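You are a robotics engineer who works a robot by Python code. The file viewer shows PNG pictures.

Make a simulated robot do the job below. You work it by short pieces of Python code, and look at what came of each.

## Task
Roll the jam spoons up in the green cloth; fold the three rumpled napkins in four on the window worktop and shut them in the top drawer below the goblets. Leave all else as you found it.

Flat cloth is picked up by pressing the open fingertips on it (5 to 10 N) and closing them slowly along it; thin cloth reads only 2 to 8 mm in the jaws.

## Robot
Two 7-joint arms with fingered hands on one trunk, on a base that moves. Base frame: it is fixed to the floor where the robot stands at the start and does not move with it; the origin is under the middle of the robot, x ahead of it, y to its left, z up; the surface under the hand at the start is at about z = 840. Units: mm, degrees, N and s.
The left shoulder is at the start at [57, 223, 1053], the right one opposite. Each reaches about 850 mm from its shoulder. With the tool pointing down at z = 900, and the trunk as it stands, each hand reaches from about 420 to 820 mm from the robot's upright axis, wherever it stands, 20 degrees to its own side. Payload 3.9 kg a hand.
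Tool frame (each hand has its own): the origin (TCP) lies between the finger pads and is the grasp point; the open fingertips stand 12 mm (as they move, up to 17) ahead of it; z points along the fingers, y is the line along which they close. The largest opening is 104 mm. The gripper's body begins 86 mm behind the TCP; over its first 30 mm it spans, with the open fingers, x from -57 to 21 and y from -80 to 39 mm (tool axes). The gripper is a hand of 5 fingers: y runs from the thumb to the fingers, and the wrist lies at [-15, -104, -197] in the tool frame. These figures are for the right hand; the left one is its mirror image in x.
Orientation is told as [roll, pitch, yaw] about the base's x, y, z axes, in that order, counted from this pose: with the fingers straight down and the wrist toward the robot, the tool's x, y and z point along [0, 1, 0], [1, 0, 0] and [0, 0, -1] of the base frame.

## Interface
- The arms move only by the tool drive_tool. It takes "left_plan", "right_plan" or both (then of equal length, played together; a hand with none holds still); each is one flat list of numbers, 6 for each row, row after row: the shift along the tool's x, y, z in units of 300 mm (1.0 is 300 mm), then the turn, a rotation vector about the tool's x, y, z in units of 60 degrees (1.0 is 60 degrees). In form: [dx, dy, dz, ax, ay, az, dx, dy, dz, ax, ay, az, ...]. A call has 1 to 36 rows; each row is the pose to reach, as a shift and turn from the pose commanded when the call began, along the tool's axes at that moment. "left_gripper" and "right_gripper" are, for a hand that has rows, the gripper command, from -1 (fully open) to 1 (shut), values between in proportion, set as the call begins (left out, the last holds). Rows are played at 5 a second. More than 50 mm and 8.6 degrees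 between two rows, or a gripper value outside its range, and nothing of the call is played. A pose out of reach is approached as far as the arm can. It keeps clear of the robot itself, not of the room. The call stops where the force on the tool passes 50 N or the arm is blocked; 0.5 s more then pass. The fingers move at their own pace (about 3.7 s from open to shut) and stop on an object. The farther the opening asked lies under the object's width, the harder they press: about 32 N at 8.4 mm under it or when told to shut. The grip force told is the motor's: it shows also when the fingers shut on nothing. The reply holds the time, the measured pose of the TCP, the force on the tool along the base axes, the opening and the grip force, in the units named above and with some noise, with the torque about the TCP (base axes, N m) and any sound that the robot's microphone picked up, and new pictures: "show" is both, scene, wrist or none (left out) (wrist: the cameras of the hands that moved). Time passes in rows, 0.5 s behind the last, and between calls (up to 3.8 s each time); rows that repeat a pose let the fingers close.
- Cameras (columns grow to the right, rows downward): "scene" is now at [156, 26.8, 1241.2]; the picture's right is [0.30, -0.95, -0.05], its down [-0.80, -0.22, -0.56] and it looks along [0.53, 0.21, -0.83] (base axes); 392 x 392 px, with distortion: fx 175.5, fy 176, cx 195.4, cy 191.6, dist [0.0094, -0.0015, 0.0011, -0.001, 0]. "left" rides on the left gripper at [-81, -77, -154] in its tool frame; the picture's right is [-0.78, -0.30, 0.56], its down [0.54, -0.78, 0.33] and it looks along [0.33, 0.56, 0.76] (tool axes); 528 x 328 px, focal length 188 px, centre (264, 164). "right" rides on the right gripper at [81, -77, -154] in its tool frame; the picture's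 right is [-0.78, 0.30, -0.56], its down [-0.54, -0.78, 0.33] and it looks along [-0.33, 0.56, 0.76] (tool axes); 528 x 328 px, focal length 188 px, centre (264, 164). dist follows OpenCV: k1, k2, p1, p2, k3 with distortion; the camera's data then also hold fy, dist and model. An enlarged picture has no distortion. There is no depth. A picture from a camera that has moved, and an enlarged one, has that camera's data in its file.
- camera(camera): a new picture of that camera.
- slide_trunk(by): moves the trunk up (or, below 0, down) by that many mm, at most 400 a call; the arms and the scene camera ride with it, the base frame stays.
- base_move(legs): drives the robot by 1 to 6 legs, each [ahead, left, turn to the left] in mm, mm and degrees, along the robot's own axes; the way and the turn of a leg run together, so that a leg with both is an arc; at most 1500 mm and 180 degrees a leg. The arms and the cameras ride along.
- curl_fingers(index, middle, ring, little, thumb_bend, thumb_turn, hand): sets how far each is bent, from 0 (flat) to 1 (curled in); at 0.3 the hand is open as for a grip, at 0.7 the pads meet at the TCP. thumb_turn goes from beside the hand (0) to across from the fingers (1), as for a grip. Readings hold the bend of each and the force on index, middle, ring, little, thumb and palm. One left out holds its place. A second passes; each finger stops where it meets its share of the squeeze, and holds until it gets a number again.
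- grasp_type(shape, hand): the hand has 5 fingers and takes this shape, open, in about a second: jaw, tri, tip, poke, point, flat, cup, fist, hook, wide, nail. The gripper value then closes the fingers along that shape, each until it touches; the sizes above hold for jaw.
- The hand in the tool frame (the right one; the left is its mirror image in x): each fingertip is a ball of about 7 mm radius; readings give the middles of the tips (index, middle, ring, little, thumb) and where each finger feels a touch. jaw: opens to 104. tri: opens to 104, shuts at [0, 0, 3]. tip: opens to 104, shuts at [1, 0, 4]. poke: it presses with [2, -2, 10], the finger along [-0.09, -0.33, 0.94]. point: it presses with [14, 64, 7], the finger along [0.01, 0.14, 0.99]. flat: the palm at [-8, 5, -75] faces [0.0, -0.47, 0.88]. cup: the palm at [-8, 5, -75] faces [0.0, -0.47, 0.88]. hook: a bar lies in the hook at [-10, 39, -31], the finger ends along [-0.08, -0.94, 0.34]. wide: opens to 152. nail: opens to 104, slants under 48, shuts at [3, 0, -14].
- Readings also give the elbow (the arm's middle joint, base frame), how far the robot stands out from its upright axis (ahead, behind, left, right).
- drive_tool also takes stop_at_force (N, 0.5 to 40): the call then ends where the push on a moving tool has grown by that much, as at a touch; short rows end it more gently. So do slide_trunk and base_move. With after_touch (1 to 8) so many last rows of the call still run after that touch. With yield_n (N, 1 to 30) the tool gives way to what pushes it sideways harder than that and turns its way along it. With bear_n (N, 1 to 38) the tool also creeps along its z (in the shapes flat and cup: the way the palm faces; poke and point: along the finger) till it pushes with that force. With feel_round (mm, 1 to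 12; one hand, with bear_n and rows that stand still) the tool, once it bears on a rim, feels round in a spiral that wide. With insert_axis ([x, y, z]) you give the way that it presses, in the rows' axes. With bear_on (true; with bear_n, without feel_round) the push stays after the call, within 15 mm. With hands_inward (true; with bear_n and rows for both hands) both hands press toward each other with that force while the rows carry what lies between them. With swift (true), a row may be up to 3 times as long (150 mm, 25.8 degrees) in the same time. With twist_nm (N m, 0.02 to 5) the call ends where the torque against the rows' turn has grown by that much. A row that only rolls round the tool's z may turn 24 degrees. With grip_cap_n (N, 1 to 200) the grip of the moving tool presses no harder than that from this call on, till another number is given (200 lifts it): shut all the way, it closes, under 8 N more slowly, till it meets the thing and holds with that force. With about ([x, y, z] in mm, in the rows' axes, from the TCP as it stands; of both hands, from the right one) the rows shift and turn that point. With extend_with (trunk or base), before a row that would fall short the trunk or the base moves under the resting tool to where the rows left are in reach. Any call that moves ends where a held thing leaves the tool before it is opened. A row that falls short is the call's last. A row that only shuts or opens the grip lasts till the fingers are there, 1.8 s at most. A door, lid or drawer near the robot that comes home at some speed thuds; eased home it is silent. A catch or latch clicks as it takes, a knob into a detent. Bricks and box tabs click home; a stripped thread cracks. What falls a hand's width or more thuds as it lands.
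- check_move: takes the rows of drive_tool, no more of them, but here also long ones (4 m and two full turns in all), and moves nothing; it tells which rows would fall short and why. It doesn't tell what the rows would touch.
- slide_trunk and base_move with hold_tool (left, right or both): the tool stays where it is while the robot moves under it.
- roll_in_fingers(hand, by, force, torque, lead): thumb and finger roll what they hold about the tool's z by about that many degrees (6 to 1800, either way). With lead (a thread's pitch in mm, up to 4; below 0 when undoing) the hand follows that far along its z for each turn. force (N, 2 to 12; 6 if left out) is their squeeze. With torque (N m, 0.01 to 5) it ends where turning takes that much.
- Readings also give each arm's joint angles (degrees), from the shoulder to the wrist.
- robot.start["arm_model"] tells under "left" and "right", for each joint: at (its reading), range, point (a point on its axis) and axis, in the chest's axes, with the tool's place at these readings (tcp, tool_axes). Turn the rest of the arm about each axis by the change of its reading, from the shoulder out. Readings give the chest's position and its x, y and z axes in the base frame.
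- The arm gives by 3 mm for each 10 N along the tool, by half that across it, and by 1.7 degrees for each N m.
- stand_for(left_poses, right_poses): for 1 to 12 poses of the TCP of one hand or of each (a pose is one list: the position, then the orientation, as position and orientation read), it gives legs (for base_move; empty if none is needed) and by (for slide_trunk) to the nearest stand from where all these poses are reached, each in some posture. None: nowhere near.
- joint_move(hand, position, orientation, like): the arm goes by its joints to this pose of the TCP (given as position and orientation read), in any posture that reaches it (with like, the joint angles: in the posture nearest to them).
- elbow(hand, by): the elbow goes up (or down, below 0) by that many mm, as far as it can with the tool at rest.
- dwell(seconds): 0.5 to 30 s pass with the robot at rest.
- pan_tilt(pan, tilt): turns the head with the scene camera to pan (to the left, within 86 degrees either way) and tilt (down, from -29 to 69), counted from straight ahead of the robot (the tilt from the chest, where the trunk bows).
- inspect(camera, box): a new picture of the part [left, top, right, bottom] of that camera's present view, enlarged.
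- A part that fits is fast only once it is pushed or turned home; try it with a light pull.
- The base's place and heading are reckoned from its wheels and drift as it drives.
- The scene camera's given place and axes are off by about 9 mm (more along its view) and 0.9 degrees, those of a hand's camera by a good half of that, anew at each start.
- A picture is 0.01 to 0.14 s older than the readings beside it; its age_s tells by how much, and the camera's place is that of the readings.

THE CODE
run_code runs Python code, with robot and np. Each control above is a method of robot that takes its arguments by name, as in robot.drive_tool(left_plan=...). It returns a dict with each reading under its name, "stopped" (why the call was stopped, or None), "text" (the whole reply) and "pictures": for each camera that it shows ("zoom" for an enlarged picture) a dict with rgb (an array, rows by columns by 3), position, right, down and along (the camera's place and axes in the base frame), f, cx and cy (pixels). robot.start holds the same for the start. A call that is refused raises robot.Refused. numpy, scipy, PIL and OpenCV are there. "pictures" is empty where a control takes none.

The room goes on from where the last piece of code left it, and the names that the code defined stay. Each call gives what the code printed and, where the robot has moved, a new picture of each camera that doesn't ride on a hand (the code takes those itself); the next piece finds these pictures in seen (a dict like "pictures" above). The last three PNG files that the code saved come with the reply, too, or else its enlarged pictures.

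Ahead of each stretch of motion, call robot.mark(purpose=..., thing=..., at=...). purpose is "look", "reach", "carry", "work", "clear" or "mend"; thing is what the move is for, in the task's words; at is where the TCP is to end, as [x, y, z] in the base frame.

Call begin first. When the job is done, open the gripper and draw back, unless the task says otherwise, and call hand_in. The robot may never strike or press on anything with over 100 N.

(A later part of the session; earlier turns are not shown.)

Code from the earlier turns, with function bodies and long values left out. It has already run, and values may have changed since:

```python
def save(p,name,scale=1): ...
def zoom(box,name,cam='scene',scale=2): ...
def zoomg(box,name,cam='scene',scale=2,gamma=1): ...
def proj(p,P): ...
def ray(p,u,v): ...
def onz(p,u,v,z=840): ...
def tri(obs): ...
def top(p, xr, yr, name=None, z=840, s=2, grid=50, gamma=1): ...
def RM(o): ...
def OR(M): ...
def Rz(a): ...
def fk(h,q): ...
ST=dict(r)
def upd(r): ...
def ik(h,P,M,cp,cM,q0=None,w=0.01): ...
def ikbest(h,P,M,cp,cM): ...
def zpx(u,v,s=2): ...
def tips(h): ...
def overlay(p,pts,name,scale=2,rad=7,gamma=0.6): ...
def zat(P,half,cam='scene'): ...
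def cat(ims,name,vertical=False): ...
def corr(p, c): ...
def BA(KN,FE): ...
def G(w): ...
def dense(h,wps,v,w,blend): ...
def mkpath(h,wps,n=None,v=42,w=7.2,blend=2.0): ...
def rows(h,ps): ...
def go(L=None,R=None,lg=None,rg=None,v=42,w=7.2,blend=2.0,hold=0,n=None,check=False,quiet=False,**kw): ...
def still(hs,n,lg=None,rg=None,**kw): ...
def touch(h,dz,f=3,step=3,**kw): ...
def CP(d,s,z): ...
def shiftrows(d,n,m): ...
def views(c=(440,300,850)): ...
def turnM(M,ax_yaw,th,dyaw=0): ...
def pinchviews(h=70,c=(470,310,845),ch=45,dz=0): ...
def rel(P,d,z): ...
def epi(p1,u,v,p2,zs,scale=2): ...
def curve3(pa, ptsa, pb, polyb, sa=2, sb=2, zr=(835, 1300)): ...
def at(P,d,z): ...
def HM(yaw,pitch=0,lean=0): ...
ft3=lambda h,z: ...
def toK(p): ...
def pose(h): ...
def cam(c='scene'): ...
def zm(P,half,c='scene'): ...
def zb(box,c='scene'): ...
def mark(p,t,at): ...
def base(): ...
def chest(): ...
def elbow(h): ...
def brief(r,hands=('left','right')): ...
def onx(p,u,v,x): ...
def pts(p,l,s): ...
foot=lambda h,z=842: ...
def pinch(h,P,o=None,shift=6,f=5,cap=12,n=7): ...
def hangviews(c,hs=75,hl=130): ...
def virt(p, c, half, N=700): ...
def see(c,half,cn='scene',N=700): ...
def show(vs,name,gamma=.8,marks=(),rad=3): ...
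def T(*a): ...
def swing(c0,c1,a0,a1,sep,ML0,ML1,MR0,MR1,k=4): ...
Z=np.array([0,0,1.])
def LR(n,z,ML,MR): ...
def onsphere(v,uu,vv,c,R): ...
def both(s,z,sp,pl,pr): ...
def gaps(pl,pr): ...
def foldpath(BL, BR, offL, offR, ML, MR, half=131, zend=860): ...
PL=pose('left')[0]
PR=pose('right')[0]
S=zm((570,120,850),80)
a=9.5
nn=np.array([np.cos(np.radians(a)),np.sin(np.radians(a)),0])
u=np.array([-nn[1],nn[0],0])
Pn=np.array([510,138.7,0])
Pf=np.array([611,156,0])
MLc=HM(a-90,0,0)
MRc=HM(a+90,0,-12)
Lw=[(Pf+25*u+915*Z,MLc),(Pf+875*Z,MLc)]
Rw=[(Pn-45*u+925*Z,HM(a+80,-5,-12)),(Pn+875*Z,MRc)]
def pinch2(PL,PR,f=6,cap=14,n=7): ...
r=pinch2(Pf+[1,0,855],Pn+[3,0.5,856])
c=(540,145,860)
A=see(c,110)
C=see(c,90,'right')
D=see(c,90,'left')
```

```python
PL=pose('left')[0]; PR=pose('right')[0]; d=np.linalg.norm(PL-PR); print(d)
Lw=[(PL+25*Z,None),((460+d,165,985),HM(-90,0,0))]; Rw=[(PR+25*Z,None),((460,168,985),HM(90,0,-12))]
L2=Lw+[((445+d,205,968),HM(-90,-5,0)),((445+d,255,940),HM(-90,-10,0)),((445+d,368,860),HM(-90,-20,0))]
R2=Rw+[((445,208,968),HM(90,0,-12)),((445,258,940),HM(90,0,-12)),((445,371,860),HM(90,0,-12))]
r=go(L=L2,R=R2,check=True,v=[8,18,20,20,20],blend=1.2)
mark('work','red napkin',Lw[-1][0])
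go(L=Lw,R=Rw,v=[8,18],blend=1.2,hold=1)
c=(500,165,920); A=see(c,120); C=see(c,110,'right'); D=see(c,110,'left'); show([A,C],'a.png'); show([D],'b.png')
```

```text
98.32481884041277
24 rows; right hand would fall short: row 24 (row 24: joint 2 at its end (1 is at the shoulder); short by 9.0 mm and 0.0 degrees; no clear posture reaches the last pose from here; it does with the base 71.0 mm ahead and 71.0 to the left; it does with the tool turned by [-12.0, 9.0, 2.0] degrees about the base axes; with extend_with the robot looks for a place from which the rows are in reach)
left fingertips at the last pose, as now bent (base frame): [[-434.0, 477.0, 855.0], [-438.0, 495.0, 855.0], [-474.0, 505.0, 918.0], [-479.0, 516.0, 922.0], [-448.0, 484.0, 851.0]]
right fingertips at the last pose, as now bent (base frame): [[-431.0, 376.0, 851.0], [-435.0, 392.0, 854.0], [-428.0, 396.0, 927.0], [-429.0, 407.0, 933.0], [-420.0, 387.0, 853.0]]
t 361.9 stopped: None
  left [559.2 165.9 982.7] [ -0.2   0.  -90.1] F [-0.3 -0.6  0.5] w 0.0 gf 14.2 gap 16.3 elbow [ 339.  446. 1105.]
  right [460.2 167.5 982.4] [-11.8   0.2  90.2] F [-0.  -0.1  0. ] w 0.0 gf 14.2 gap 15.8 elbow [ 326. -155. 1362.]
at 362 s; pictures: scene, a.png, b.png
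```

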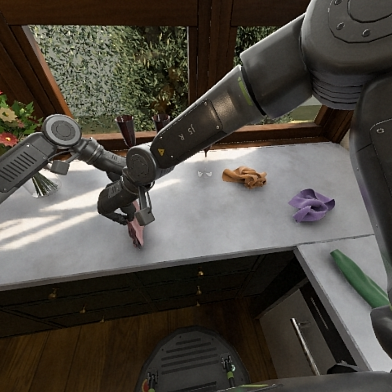

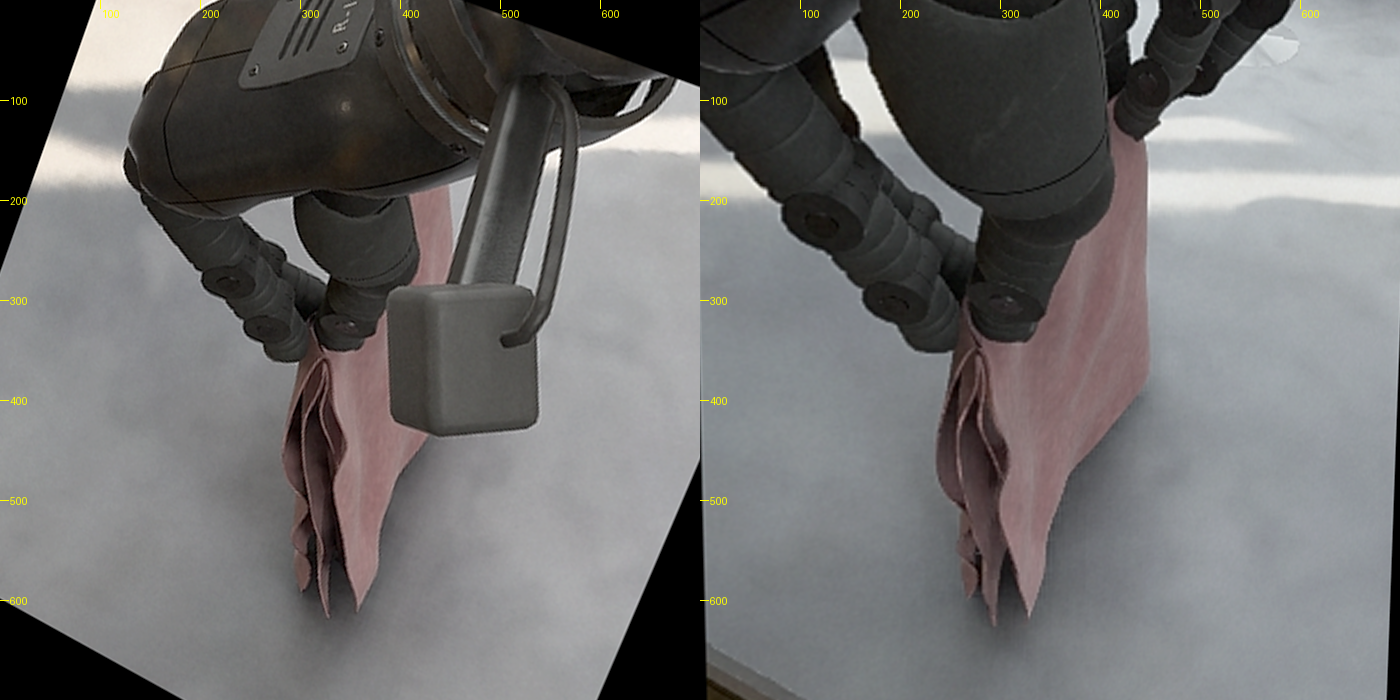

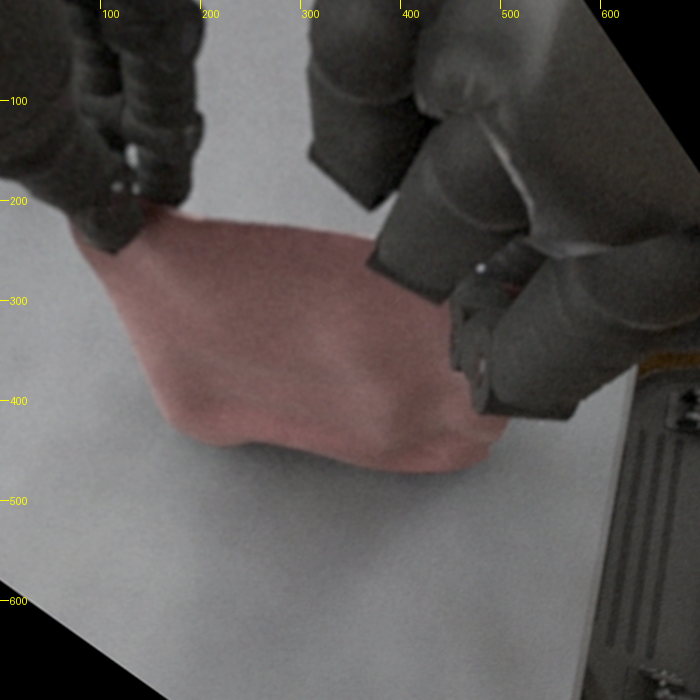

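```python
Lw=[((450+d,200,968),HM(-90,-5,0)),((450+d,248,940),HM(-90,-10,0)),((450+d,355,860),HM(-90,-20,0))]
Rw=[((450,202,968),HM(90,-2,-12)),((450,250,940),HM(90,-5,-12)),((450,357,860),HM(90,-8,-12))]
r=go(L=Lw,R=Rw,check=True,v=20,blend=1.2)
if 'every row' in r['text']:
    mark('work','red napkin',Lw[-1][0])
    go(L=Lw,R=Rw,v=20,blend=1.2,hold=1)
    c=(500,295,850); A=see(c,120); C=see(c,110,'right'); D=see(c,110,'left'); show([A,C],'a.png'); show([D],'b.png')
```

```text
13 rows; right hand would fall short: row 11, 12, 13 (row 11: the arm would meet the robot's body; short by 18.0 mm and 0.0 degrees; another posture of the arm reaches the last pose; with extend_with the robot looks for a place from which the rows are in reach)
left fingertips at the last pose, as now bent (base frame): [[-421.0, 483.0, 857.0], [-425.0, 501.0, 856.0], [-461.0, 511.0, 920.0], [-466.0, 522.0, 924.0], [-435.0, 490.0, 854.0]]
right fingertips at the last pose, as now bent (base frame): [[-420.0, 384.0, 855.0], [-423.0, 400.0, 857.0], [-408.0, 405.0, 928.0], [-406.0, 416.0, 935.0], [-409.0, 394.0, 855.0]]
at 363 s; pictures: scene
```

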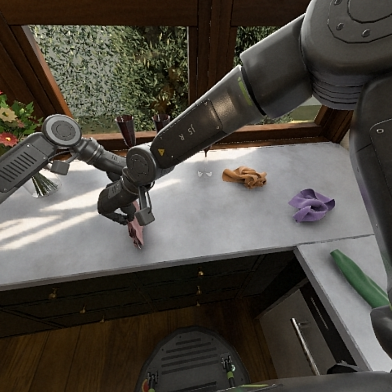

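```python
r=robot.elbow(hand='right',by=-200); brief(r,['right'])
Lw=[((450+d,200,968),HM(-90,-5,0)),((450+d,250,940),HM(-90,-10,0)),((450+d,362,860),HM(-90,-20,0))]
Rw=[((450,202,968),HM(90,-2,-12)),((450,252,940),HM(90,-5,-12)),((450,364,860),HM(90,-8,-12))]
r=go(L=Lw,R=Rw,check=True,v=20,blend=1.2)
if 'every row' in r['text']:
    mark('work','red napkin',Lw[-1][0])
    go(L=Lw,R=Rw,v=20,blend=1.2,hold=1)
    c=(500,300,850); A=see(c,120); C=see(c,110,'right'); D=see(c,110,'left'); show([A,C],'a.png'); show([D],'b.png')
```

```text
t 365.1 stopped: None
  right [459.2 168.1 982.2] [-11.8   0.2  90.2] F [ 0.1 -0.1 -0.3] w 0.0 gf 13.9 gap 15.8 elbow [ 371. -216. 1283.]
  >> right hand out of reach, approached as far as the arm can: row 1
13 rows; right hand would fall short: row 11, 12, 13 (row 11: the arm would meet the robot's body; short by 17.0 mm and 0.0 degrees; another posture of the arm reaches the last pose; with extend_with the robot looks for a place from which the rows are in reach)
left fingertips at the last pose, as now bent (base frame): [[-428.0, 483.0, 857.0], [-431.0, 500.0, 856.0], [-468.0, 510.0, 919.0], [-472.0, 522.0, 924.0], [-442.0, 490.0, 853.0]]
right fingertips at the last pose, as now bent (base frame): [[-426.0, 384.0, 855.0], [-429.0, 400.0, 858.0], [-414.0, 405.0, 928.0], [-412.0, 416.0, 935.0], [-416.0, 394.0, 855.0]]
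at 365 s; pictures: scene
```

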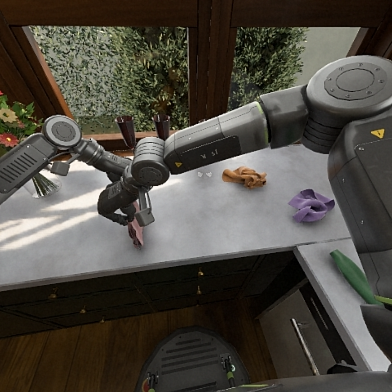

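```python
for X_,Y_,pr,lr in [(480,350,0,-12),(500,360,0,-12),(470,330,0,-8),(450,320,0,-8),(520,370,0,-12)]:
    Lw=[((X_+d,Y_-160,968),HM(-90,-5,0)),((X_+d,Y_-112,940),HM(-90,-10,0)),((X_+d,Y_,860),HM(-90,-20,0))]
    Rw=[((X_,Y_-158,968),HM(90,0,lr)),((X_,Y_-110,940),HM(90,pr,lr)),((X_,Y_+2,860),HM(90,pr,lr))]
    W={'left':Lw,'right':Rw}; n=13
    r=robot.check_move(**{h+'_plan':rows(h,mkpath(h,x,n,20,7.2,1.2)) for h,x in W.items()}); print(X_,Y_,r['text'].split('\n')[0][:170])
```

```text
480 350 every row is in reach
500 360 right hand would fall short: row 12, 13 (row 12: joint 2 at its end (1 is at the shoulder); short by 9.0 mm and 0.0 degrees; no clear posture reaches the last pose from h
470 330 every row is in reach
450 320 every row is in reach
520 370 left hand would fall short: row 13 (row 13: the arm is stretched; short by 12.0 mm and 1.0 degrees; the last pose is in reach with the trunk moved by -150.0 mm; with exte
at 366 s; pictures: scene
```

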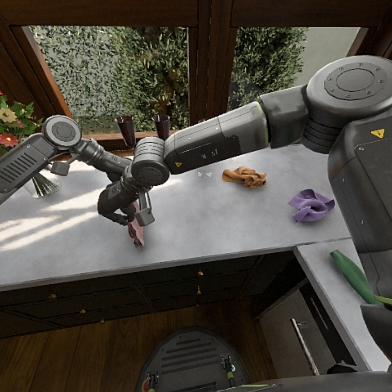

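```python
X_,Y_,pr,lr=480,350,0,-12
Lw=[((X_+d,Y_-160,968),HM(-90,-5,0)),((X_+d,Y_-112,940),HM(-90,-10,0)),((X_+d,Y_,861),HM(-90,-20,0))]
Rw=[((X_,Y_-158,968),HM(90,0,lr)),((X_,Y_-110,940),HM(90,pr,lr)),((X_,Y_+2,861),HM(90,pr,lr))]
mark('work','red napkin',Lw[-1][0])
go(L=Lw,R=Rw,v=20,blend=1.2,hold=1,n=13)
c=(530,290,850); A=see(c,120); C=see(c,110,'right'); D=see(c,110,'left'); show([A,C],'a.png'); show([D],'b.png')
```

```text
t 368.8 stopped: None
  left [578.  349.5 860.4] [  0.  -19.9 -90. ] F [-0.3 -0.9  0.7] w 0.0 gf 14.1 gap 16.3 elbow [ 292.  478. 1049.]
  right [479.8 351.7 861.1] [-11.8  -0.2  90.2] F [ 0.3 -0.   0.6] w 0.0 gf 13.8 gap 15.8 elbow [ 356.  -42. 1090.]
at 369 s; pictures: scene, a.png, b.png
```

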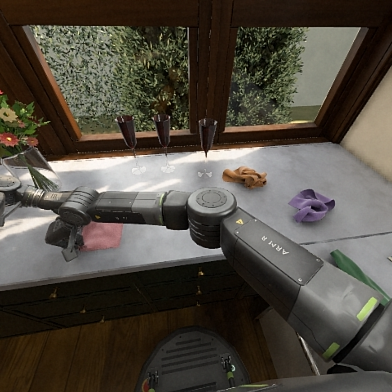

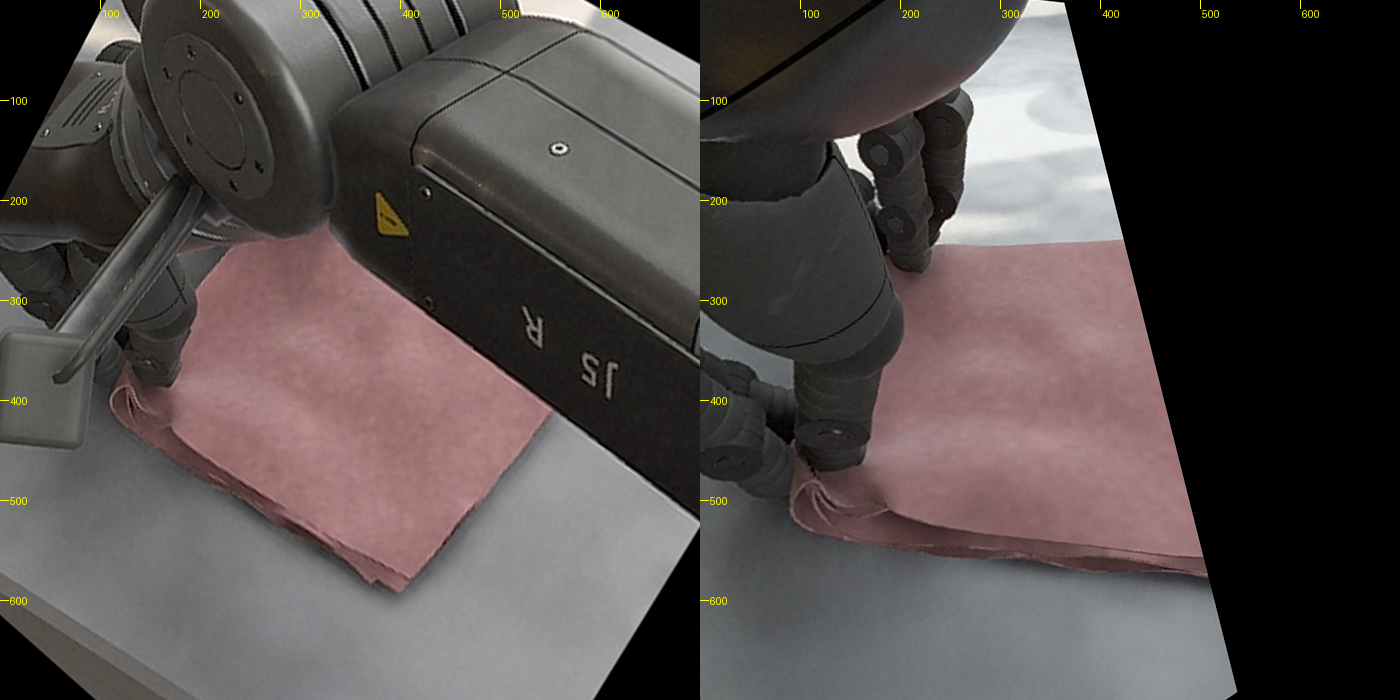

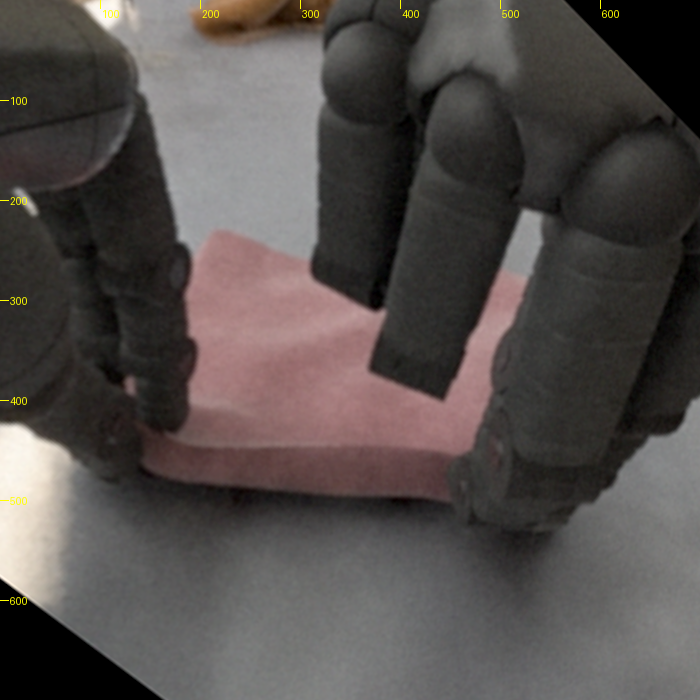

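```python
PL=pose('left')[0]; PR=pose('right')[0]
mark('clear','red napkin',PL+80*Z)
go(L=[(PL+[0,8,1],None)],R=[(PR+[0,8,1],None)],n=3,lg=G(18),rg=G(18),quiet=True)
PL=pose('left')[0]; PR=pose('right')[0]
go(L=[(PL+[0,3,45],None)],R=[(PR+[0,3,45],None)],v=15,quiet=True)
mark('reach','purple napkin',(520,-330,1000))
Lw=[((570,360,960),HM(-70,-15,-10)),((520,300,1050),HM(-20,-10,-30))]; Rw=[((500,250,960),HM(80,-8,-8)),((530,-330,1010),HM(0,-10,0))]
r=go(L=Lw,R=Rw,check=True,v=45,blend=1.5)
if 'every row' in r['text']:
    go(L=Lw,R=Rw,v=45,blend=1.5,lg=G(26),rg=G(26))
    S=zm((530,290,850),45); top(S,(420,640),(180,400),'a.png',s=3,z=845)
    A=see((535,-510,860),100); B=see((535,-510,860),100,'right'); show([A,B],'b.png',gamma=.7)
    A2=see((765,-295,860),115); B2=see((765,-295,860),115,'right'); show([A2,B2],'c.png',gamma=.7)
```

```text
18 rows; every row is in reach
left fingertips at the last pose, as now bent (base frame): [[-360.0, 484.0, 1053.0], [-374.0, 488.0, 1044.0], [-423.0, 467.0, 1084.0], [-436.0, 469.0, 1083.0], [-374.0, 454.0, 1044.0]]
right fingertips at the last pose, as now bent (base frame): [[237.0, 587.0, 1010.0], [254.0, 591.0, 1011.0], [276.0, 560.0, 1064.0], [288.0, 559.0, 1071.0], [251.0, 556.0, 1005.0]]
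t 376.1 stopped: None
  left [ 518.9  299.3 1049.8] [-29.9  -9.9 -19.9] F [-0.2 -0.8  0.5] w 25.1 gf 0.1 gap 42.4 elbow [ 165.  576. 1133.]
  right [ 529.5 -330.2 1011.4] [ -0.2 -10.1   0.3] F [ 0.2 -0.  -0.2] w 26.2 gf 0.1 gap 41.6 elbow [ 257. -301.  920.]
at 376 s; pictures: scene, a.png, b.png, c.png
```

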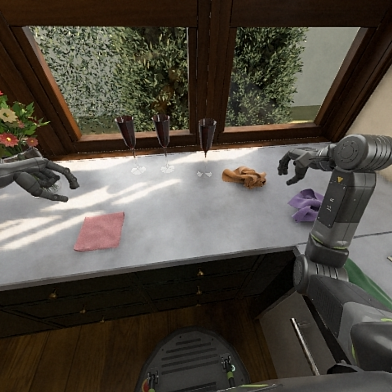

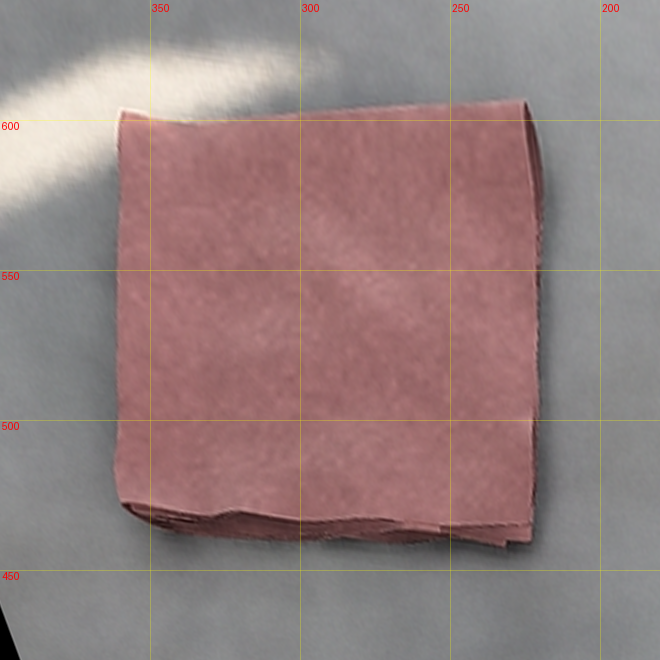

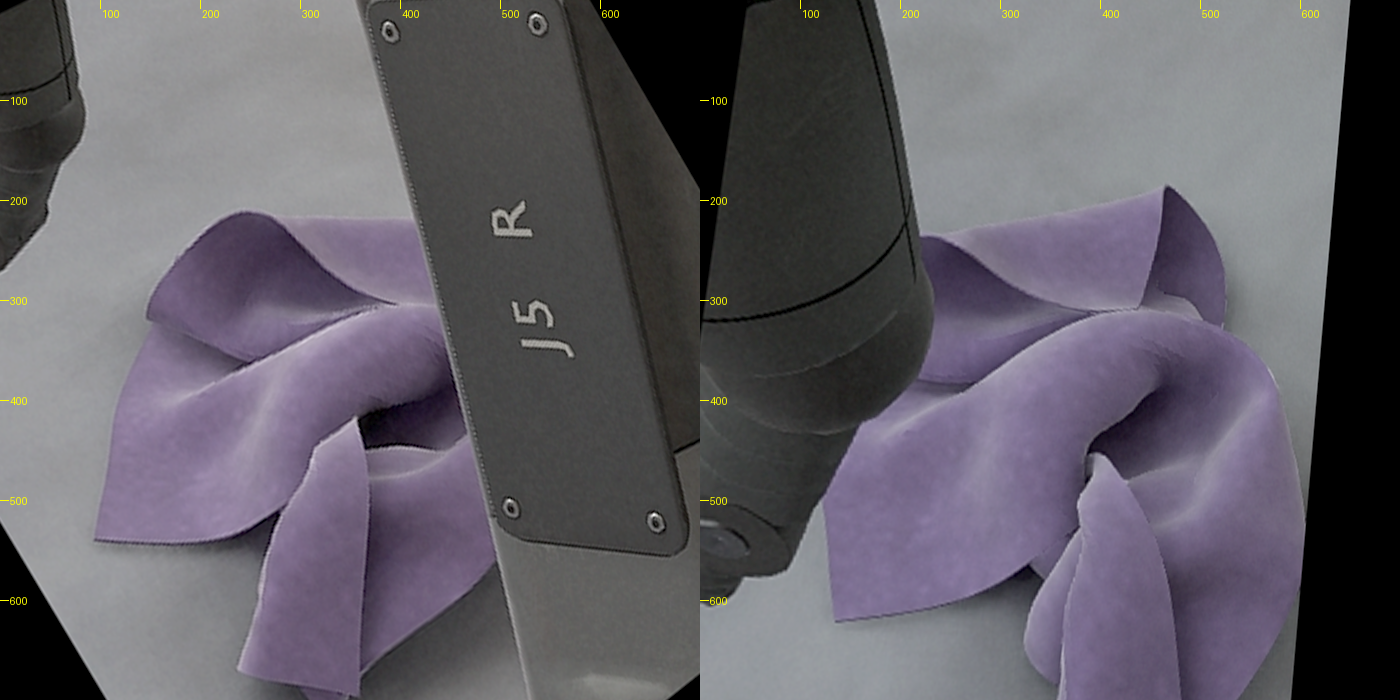

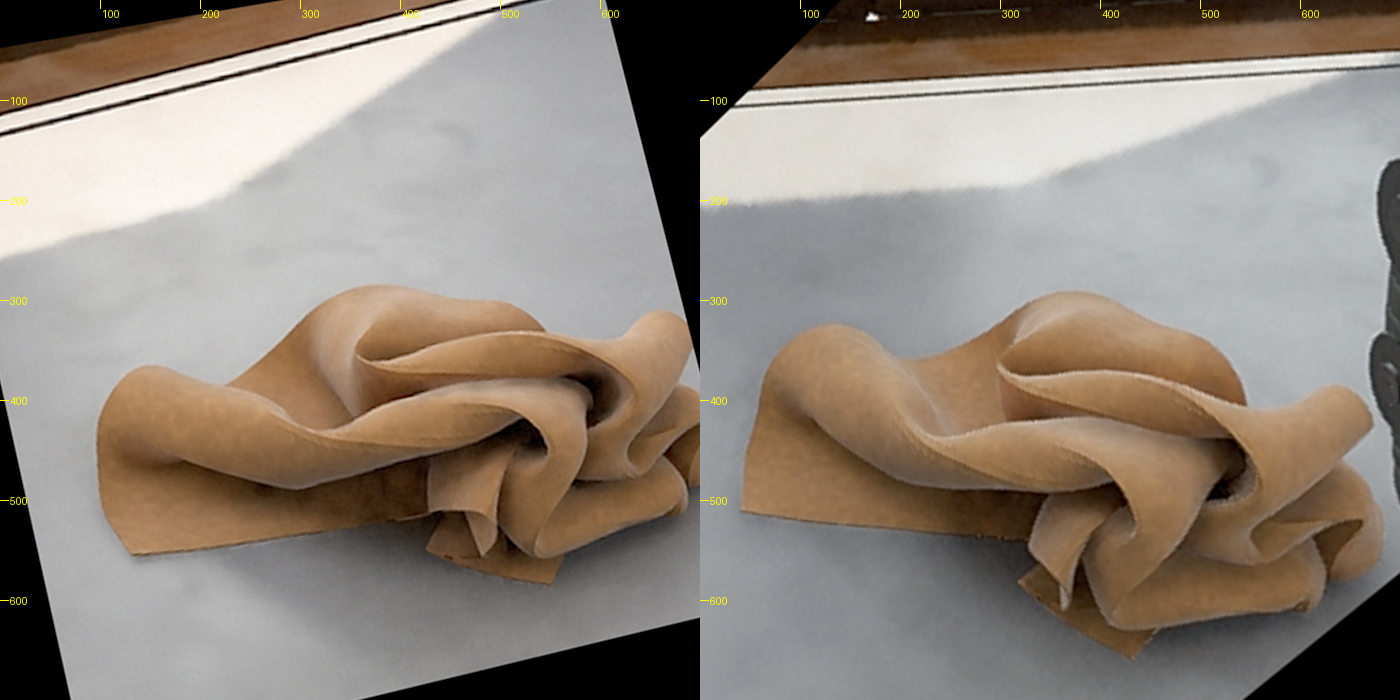

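```python
print('P1',T((A,95,540),(B,135,621)))
for q in curve3(A,[(140,543),(200,541),(245,530),(278,513)],B,[(135,621),(200,614),(270,598),(330,567),(365,535)],1,1,(832,920)): print(q)
for q in curve3(A,[(102,480),(110,430),(125,380)],B,[(135,621),(130,560),(126,505),(140,465),(160,425)],1,1,(832,920)): print(q)
print('P3',T((A,395,303),(B,440,307)))
print('O1',T((A2,133,554),(B2,42,511)))
for q in curve3(A2,[(200,547),(300,535),(400,520)],B2,[(42,511),(150,523),(250,532),(330,540)],1,1,(832,920)): print(q)
for q in curve3(A2,[(115,525),(100,490),(97,430),(115,380)],B2,[(42,511),(46,470),(55,420),(68,365),(100,330)],1,1,(832,920)): print(q)
print(T((A2,554,584),(B2,433,658)),T((A2,427,549),(B2,317,583)))
c=T((A,95,540),(B,135,621))[0]
A3=see(c+[10,-15,0],55); B3=see(c+[10,-15,0],55,'right'); show([A3,B3],'a.png',gamma=.7)
print(A['position'],B['position'])
```

```text
P1 (array([ 553. , -414.7,  846.1]), array([1.6, 1.6]))
(array([ 538.5, -418.9,  850.2]), np.float64(0.2))
(array([ 525.4, -428.3,  851. ]), np.float64(0.6))
(array([ 516.8, -437. ,  853.2]), np.float64(0.3))
(array([ 509.9, -442.7,  858.7]), np.float64(0.3))
(array([ 574.2, -444.8,  836.6]), np.float64(0.3))
(array([ 570.3, -445.3,  856.5]), np.float64(0.1))
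(array([ 560.4, -441.5,  881.3]), np.float64(0.3))
P3 (array([ 502.3, -486.8,  907.1]), array([1.6, 1.6]))
O1 (array([ 716. , -195.5,  849.1]), array([0.2, 0.2]))
(array([ 714.3, -217. ,  844.4]), np.float64(0.2))
(array([ 709.6, -249. ,  840.3]), np.float64(0.4))
(array([ 699.3, -278.8,  842.5]), np.float64(0.2))
(array([ 730.6, -196. ,  849.2]), np.float64(0.3))
(array([ 746.6, -197.8,  850.7]), np.float64(0.2))
(array([ 760. , -203.3,  863.1]), np.float64(0.2))
(array([ 770.5, -214.4,  871.9]), np.float64(0.2))
(array([ 645.7, -301.5,  850. ]), array([1., 1.])) (array([ 672.8, -273.3,  853.8]), array([0.6, 0.6]))
[ 149.9   23.  1374.3] [ 428.1 -248.3 1147.1]
at 376 s; pictures: a.png
```

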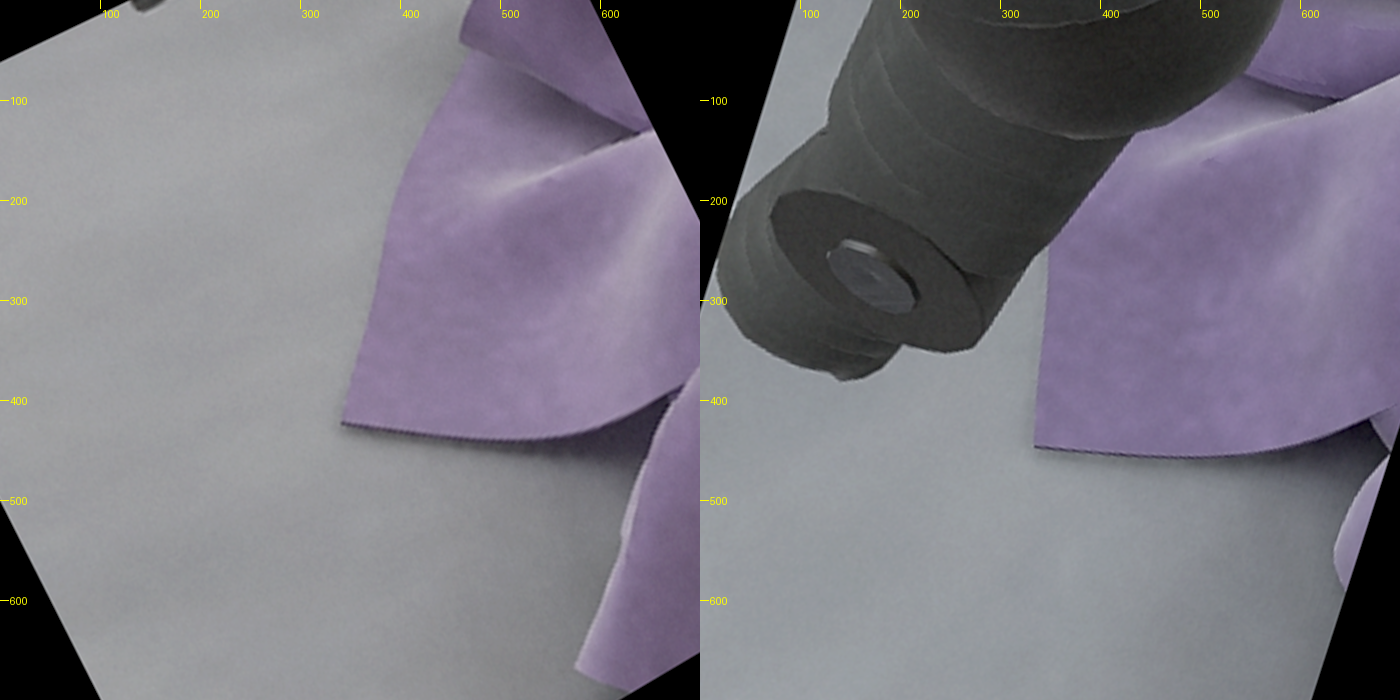

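```python
Rw=[((545,-400,1010),HM(60,-5,0)),((560,-450,985),HM(120,0,-8))]
r=go(R=Rw,check=True,blend=1.5)
r=robot.elbow(hand='right',by=150); brief(r,['right'])
mark('reach','purple napkin corner',Rw[-1][0])
go(R=Rw,blend=1.5)
c=(530,-500,860); A=see(c,120); B=see(c,120,'right'); show([A,B],'a.png',gamma=.7); print(A['position'],B['position'])
```

```text
19 rows; right hand would fall short: row 18, 19 (row 18: joint 6 at its end (1 is at the shoulder); short by 8.0 mm and 8.0 degrees; no clear posture reaches the last pose from here; it does with the base 100.0 mm ahead and 0.0 to the left; it does with the tool turned by [18.0, -23.0, -4.0] degrees about the base axes; with extend_with the robot looks for a place from which the rows are in reach)
right fingertips at the last pose, as now bent (base frame): [[352.0, 601.0, 980.0], [342.0, 614.0, 983.0], [358.0, 637.0, 1043.0], [352.0, 647.0, 1051.0], [379.0, 633.0, 982.0]]
t 376.6 stopped: None
  right [ 529.6 -330.  1011.3] [ -0.2 -10.1   0.3] F [ 0.3 -0.  -0.1] w 26.2 gf 0.1 gap 41.6 elbow [ 257. -301.  920.]
  >> right hand out of reach, approached as far as the arm can: row 1
t 381.1 stopped: None
  right [ 557.2 -441.7  988.8] [ -7.3  -1.5 109.4] F [ 0.1 -0.2 -0.1] w 26.2 gf 0.1 gap 41.6 elbow [ 331. -378. 1174.]
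  >> right hand out of reach, approached as far as the arm can: row 18 (row 18: joint 6 at its end (1 is at the shoulder); short by 8.0 mm and 8.0 degrees)
[ 150.8   22.  1373.5] [ 489.2 -549.  1126.8]
at 381 s; pictures: scene, a.png
```

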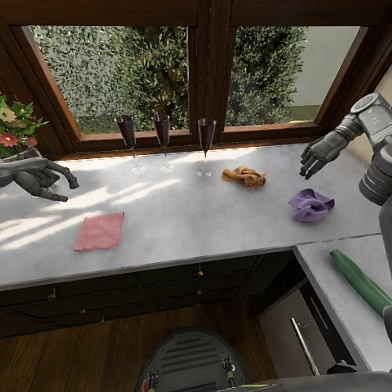

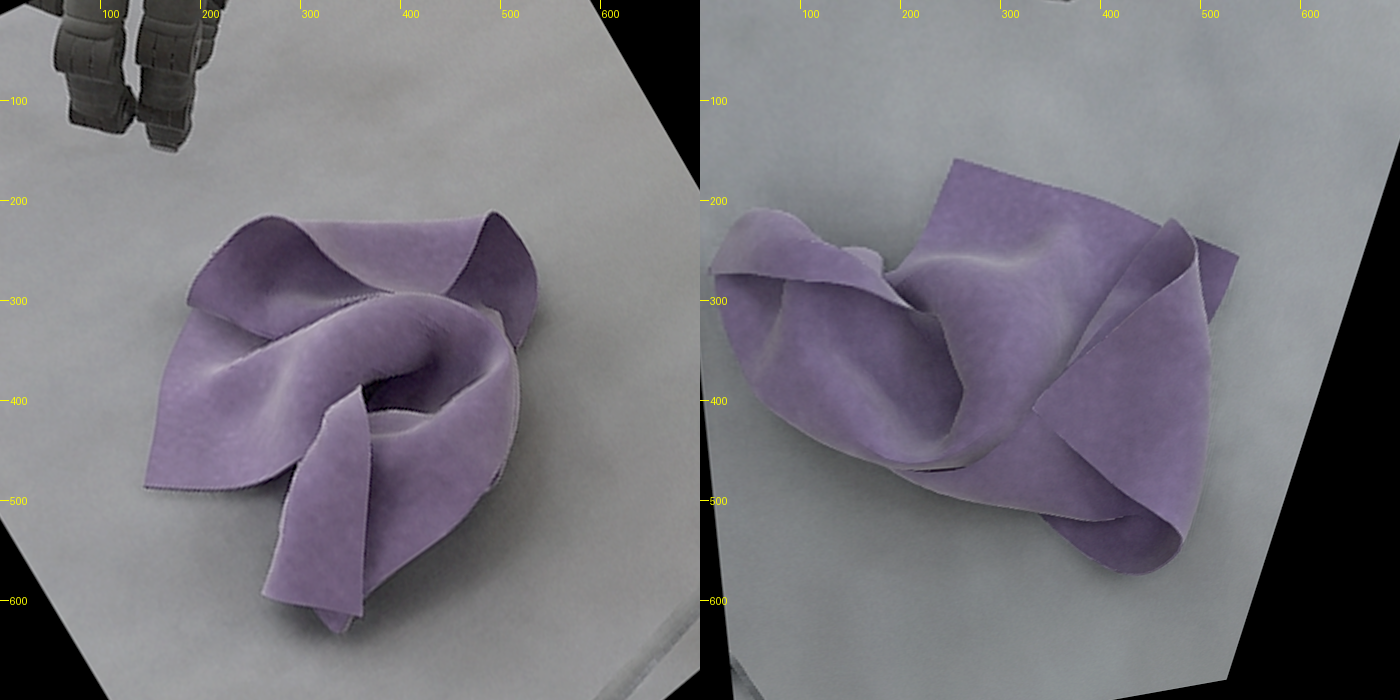

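```python
print('P1',T((A,145,487),(B,255,159)))
print('P2',T((A,362,615),(B,10,272)))
print('P2 edge'); 
for q in curve3(A,[(366,560),(370,500),(371,440),(360,386)],B,[(10,272),(60,275),(120,283),(170,293),(212,310)],1,1,(832,940)): print(q)
print('P2 other edge')
for q in curve3(A,[(330,608),(295,602),(263,594)],B,[(10,272),(15,245),(30,220),(55,209),(90,213)],1,1,(832,940)): print(q)
print('loops',T((A,492,212),(B,485,530)),T((A,270,216),(B,497,265)),T((A,188,302),(B,470,219)))
print(onz(B,538,257,842),onz(B,333,408,850),onz(B,333,408,870))
A3=see((470,-470,870),60); B3=see((470,-470,870),60,'right'); show([A3,B3],'a.png',gamma=.7)
top(zm((530,-500,850),45),(410,670),(-630,-370),'b.png',s=2.6,z=850,gamma=.7)
```

```text
P1 (array([ 552.5, -416.5,  845.5]), array([0., 0.]))
P2 (array([ 454.9, -400.9,  856.4]), array([1.3, 1.3]))
P2 edge
(array([ 457.5, -408.6,  871.5]), np.float64(1.1))
(array([ 464.3, -420.2,  883.8]), np.float64(0.3))
(array([ 473.6, -433.5,  893.9]), np.float64(0.6))
(array([ 493.6, -455.5,  890.9]), np.float64(0.3))
P2 other edge
(array([ 461.8, -396.1,  858.7]), np.float64(0.7))
(array([ 471.3, -391.1,  859.8]), np.float64(0.3))
(array([ 484.7, -392.5,  854.4]), np.float64(0.1))
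loops (array([ 521.7, -573.2,  879.4]), array([1., 1.])) (array([ 576.8, -514.7,  889. ]), array([1.7, 1.7])) (array([ 594.1, -490.5,  857.9]), array([0.4, 0.4]))
[ 610.2 -514.6  842. ] [ 513.6 -510.6  850. ] [ 511.9 -513.4  870. ]
at 381 s; pictures: a.png, b.png
```

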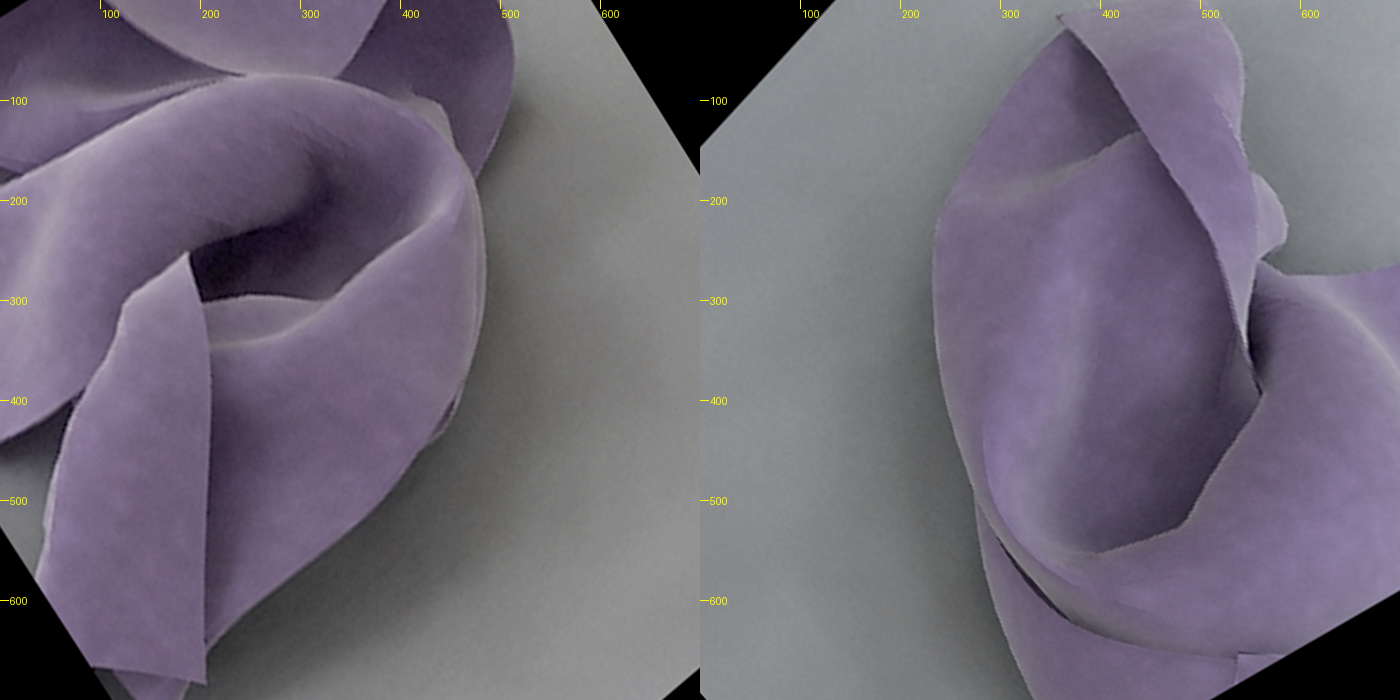

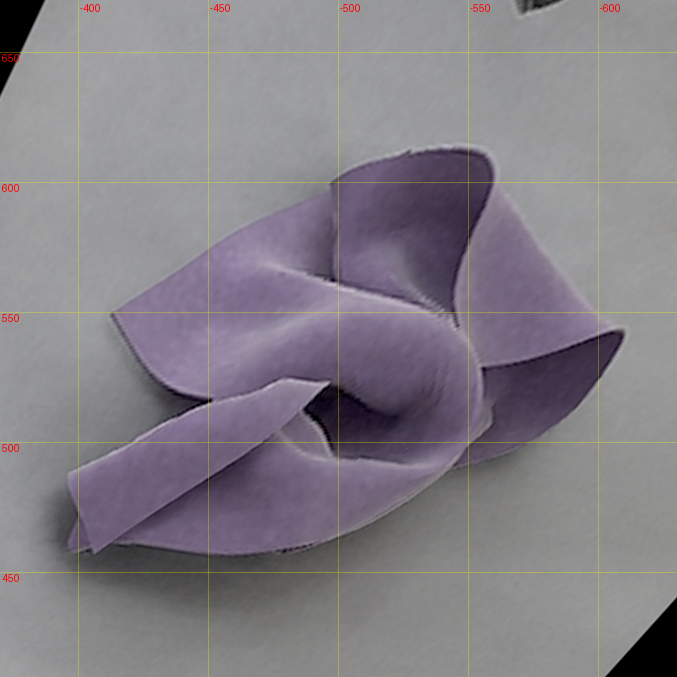

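```python
tip=np.array([553,-415.5,0]); dg=np.array([np.cos(np.radians(76)),np.sin(np.radians(76)),0])
Pp=tip-31*dg
Rw=[(Pp+885*Z,HM(76,0,-4))]
r=go(R=Rw,check=True,v=25)
mark('reach','purple napkin corner',Pp+853*Z)
go(R=Rw,v=25,rg=G(24),hold=1)
c=(547,-440,848); mk=[np.array([*t[:2],843]) for t in tips('right')[[0,1,4]]]
A=see(c,55); B=see(c,55,'right'); show([A,B],'a.png',gamma=.7,marks=mk)
```

```text
7 rows; every row is in reach
right fingertips at the last pose, as now bent (base frame): [[340.0, 598.0, 881.0], [341.0, 614.0, 883.0], [369.0, 625.0, 942.0], [371.0, 636.0, 950.0], [381.0, 602.0, 883.0]]
t 383.4 stopped: None
  right [ 545.3 -444.2  885.6] [-3.9  0.1 76.1] F [ 0.2 -0.4  0.2] w 25.4 gf 0.1 gap 40.2 elbow [ 233. -466. 1141.]
at 383 s; pictures: scene, a.png
```

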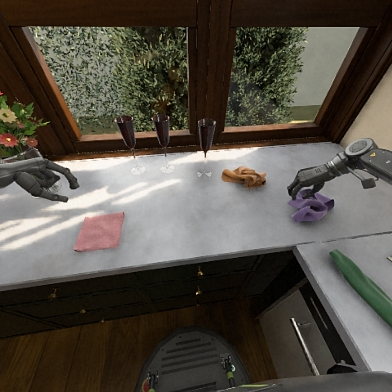

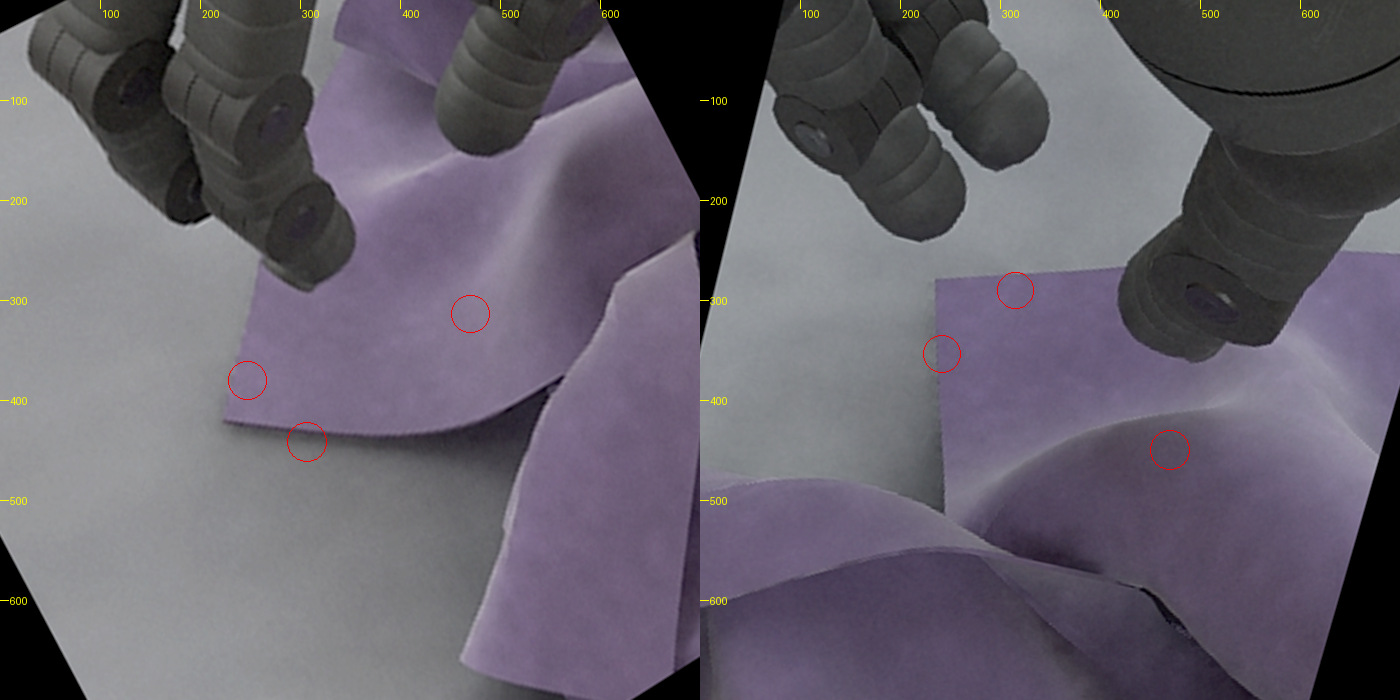

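```python
Pp=tip-32*dg+[1,0,0]
go(R=[(Pp+855*Z,None)],v=10,rg=G(21),quiet=True)
r=robot.drive_tool(right_plan=[0.]*18,bear_n=6); brief(r,['right'])
r=robot.drive_tool(right_plan=[0.]*36,right_gripper=1,bear_n=6,grip_cap_n=12); brief(r,['right'])
print(ST['right_fingertips'])
A=see(c,55); B=see(c,55,'right'); show([A,B],'a.png',gamma=.7)
```

```text
t 385.9 stopped: None
  right [ 546.6 -446.5  852.5] [-4.  -0.1 76. ] F [ 0.5 -0.1  4.6] w 21.1 gf 0.0 gap 35.3 elbow [ 243. -458. 1126.]
  >> right_touch: [[13.2, 16.9, 12.3], -, -, -, -]
t 388.9 stopped: None
  right [ 546.8 -447.2  852.6] [-4.1  0.1 76. ] F [ 0.8 -1.5  5.8] w 0.0 gf 11.9 gap 11.2 elbow [ 242. -459. 1126.]
[[10.5, 1.1, 3.7], [-7.6, 0.3, 4.0], [-25.3, -6.1, -65.0], [-36.2, -6.6, -70.1], [0.4, -3.8, 4.1]]
at 389 s; pictures: scene, a.png
```

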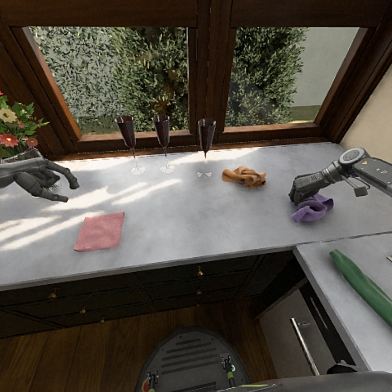

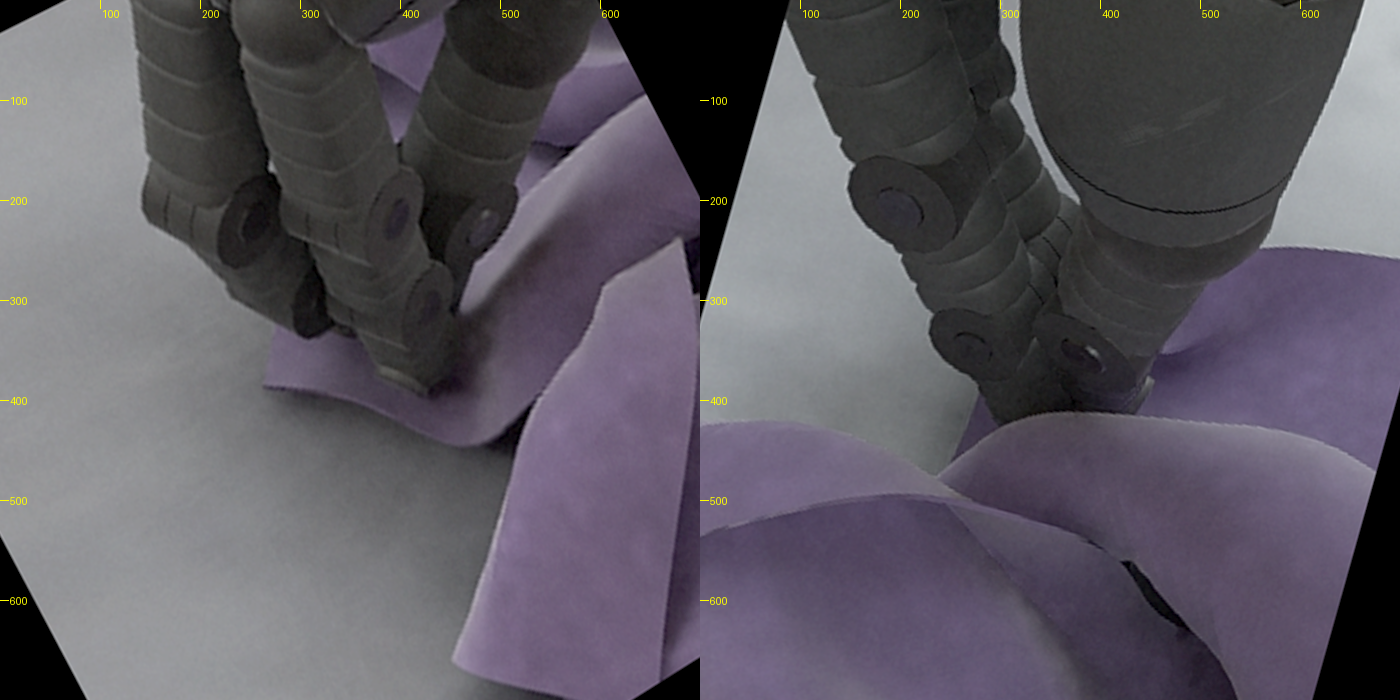

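```python
P=pose('right')[0]
mark('mend','purple napkin corner',(440,-424,905))
Rw=[(P+[0,2,30],None),((520,-420,935),HM(62,-10,0)),((442,-423,905),HM(38,-30,0))]
r=go(R=Rw,check=True,v=[12,22,22],blend=1.5)
if 'every row' in r['text']:
    go(R=Rw,v=[12,22,22],blend=1.5,rg=G(28),hold=1)
    c=(468,-408,868); mk=list(tips('right')[[0,1,4]]); print(np.round(mk))
    A=see(c,55); B=see(c,55,'right'); show([A,B],'a.png',gamma=.7,marks=mk); print(B['position'])
```

```text
12 rows; every row is in reach
right fingertips at the last pose, as now bent (base frame): [[345.0, 494.0, 899.0], [356.0, 506.0, 898.0], [398.0, 491.0, 955.0], [408.0, 498.0, 959.0], [354.0, 497.0, 896.0]]
t 392.4 stopped: None
  right [ 441.8 -422.8  902.6] [  0.2 -29.9  37.5] F [ 0.2  0.1 -0.2] w 26.2 gf 0.1 gap 44.1 elbow [  38. -510. 1167.]
[[ 453. -403.  910.]
 [ 464. -417.  910.]
 [ 428. -433.  889.]]
[ 280.3 -444.   996.5]
at 392 s; pictures: scene, a.png
```

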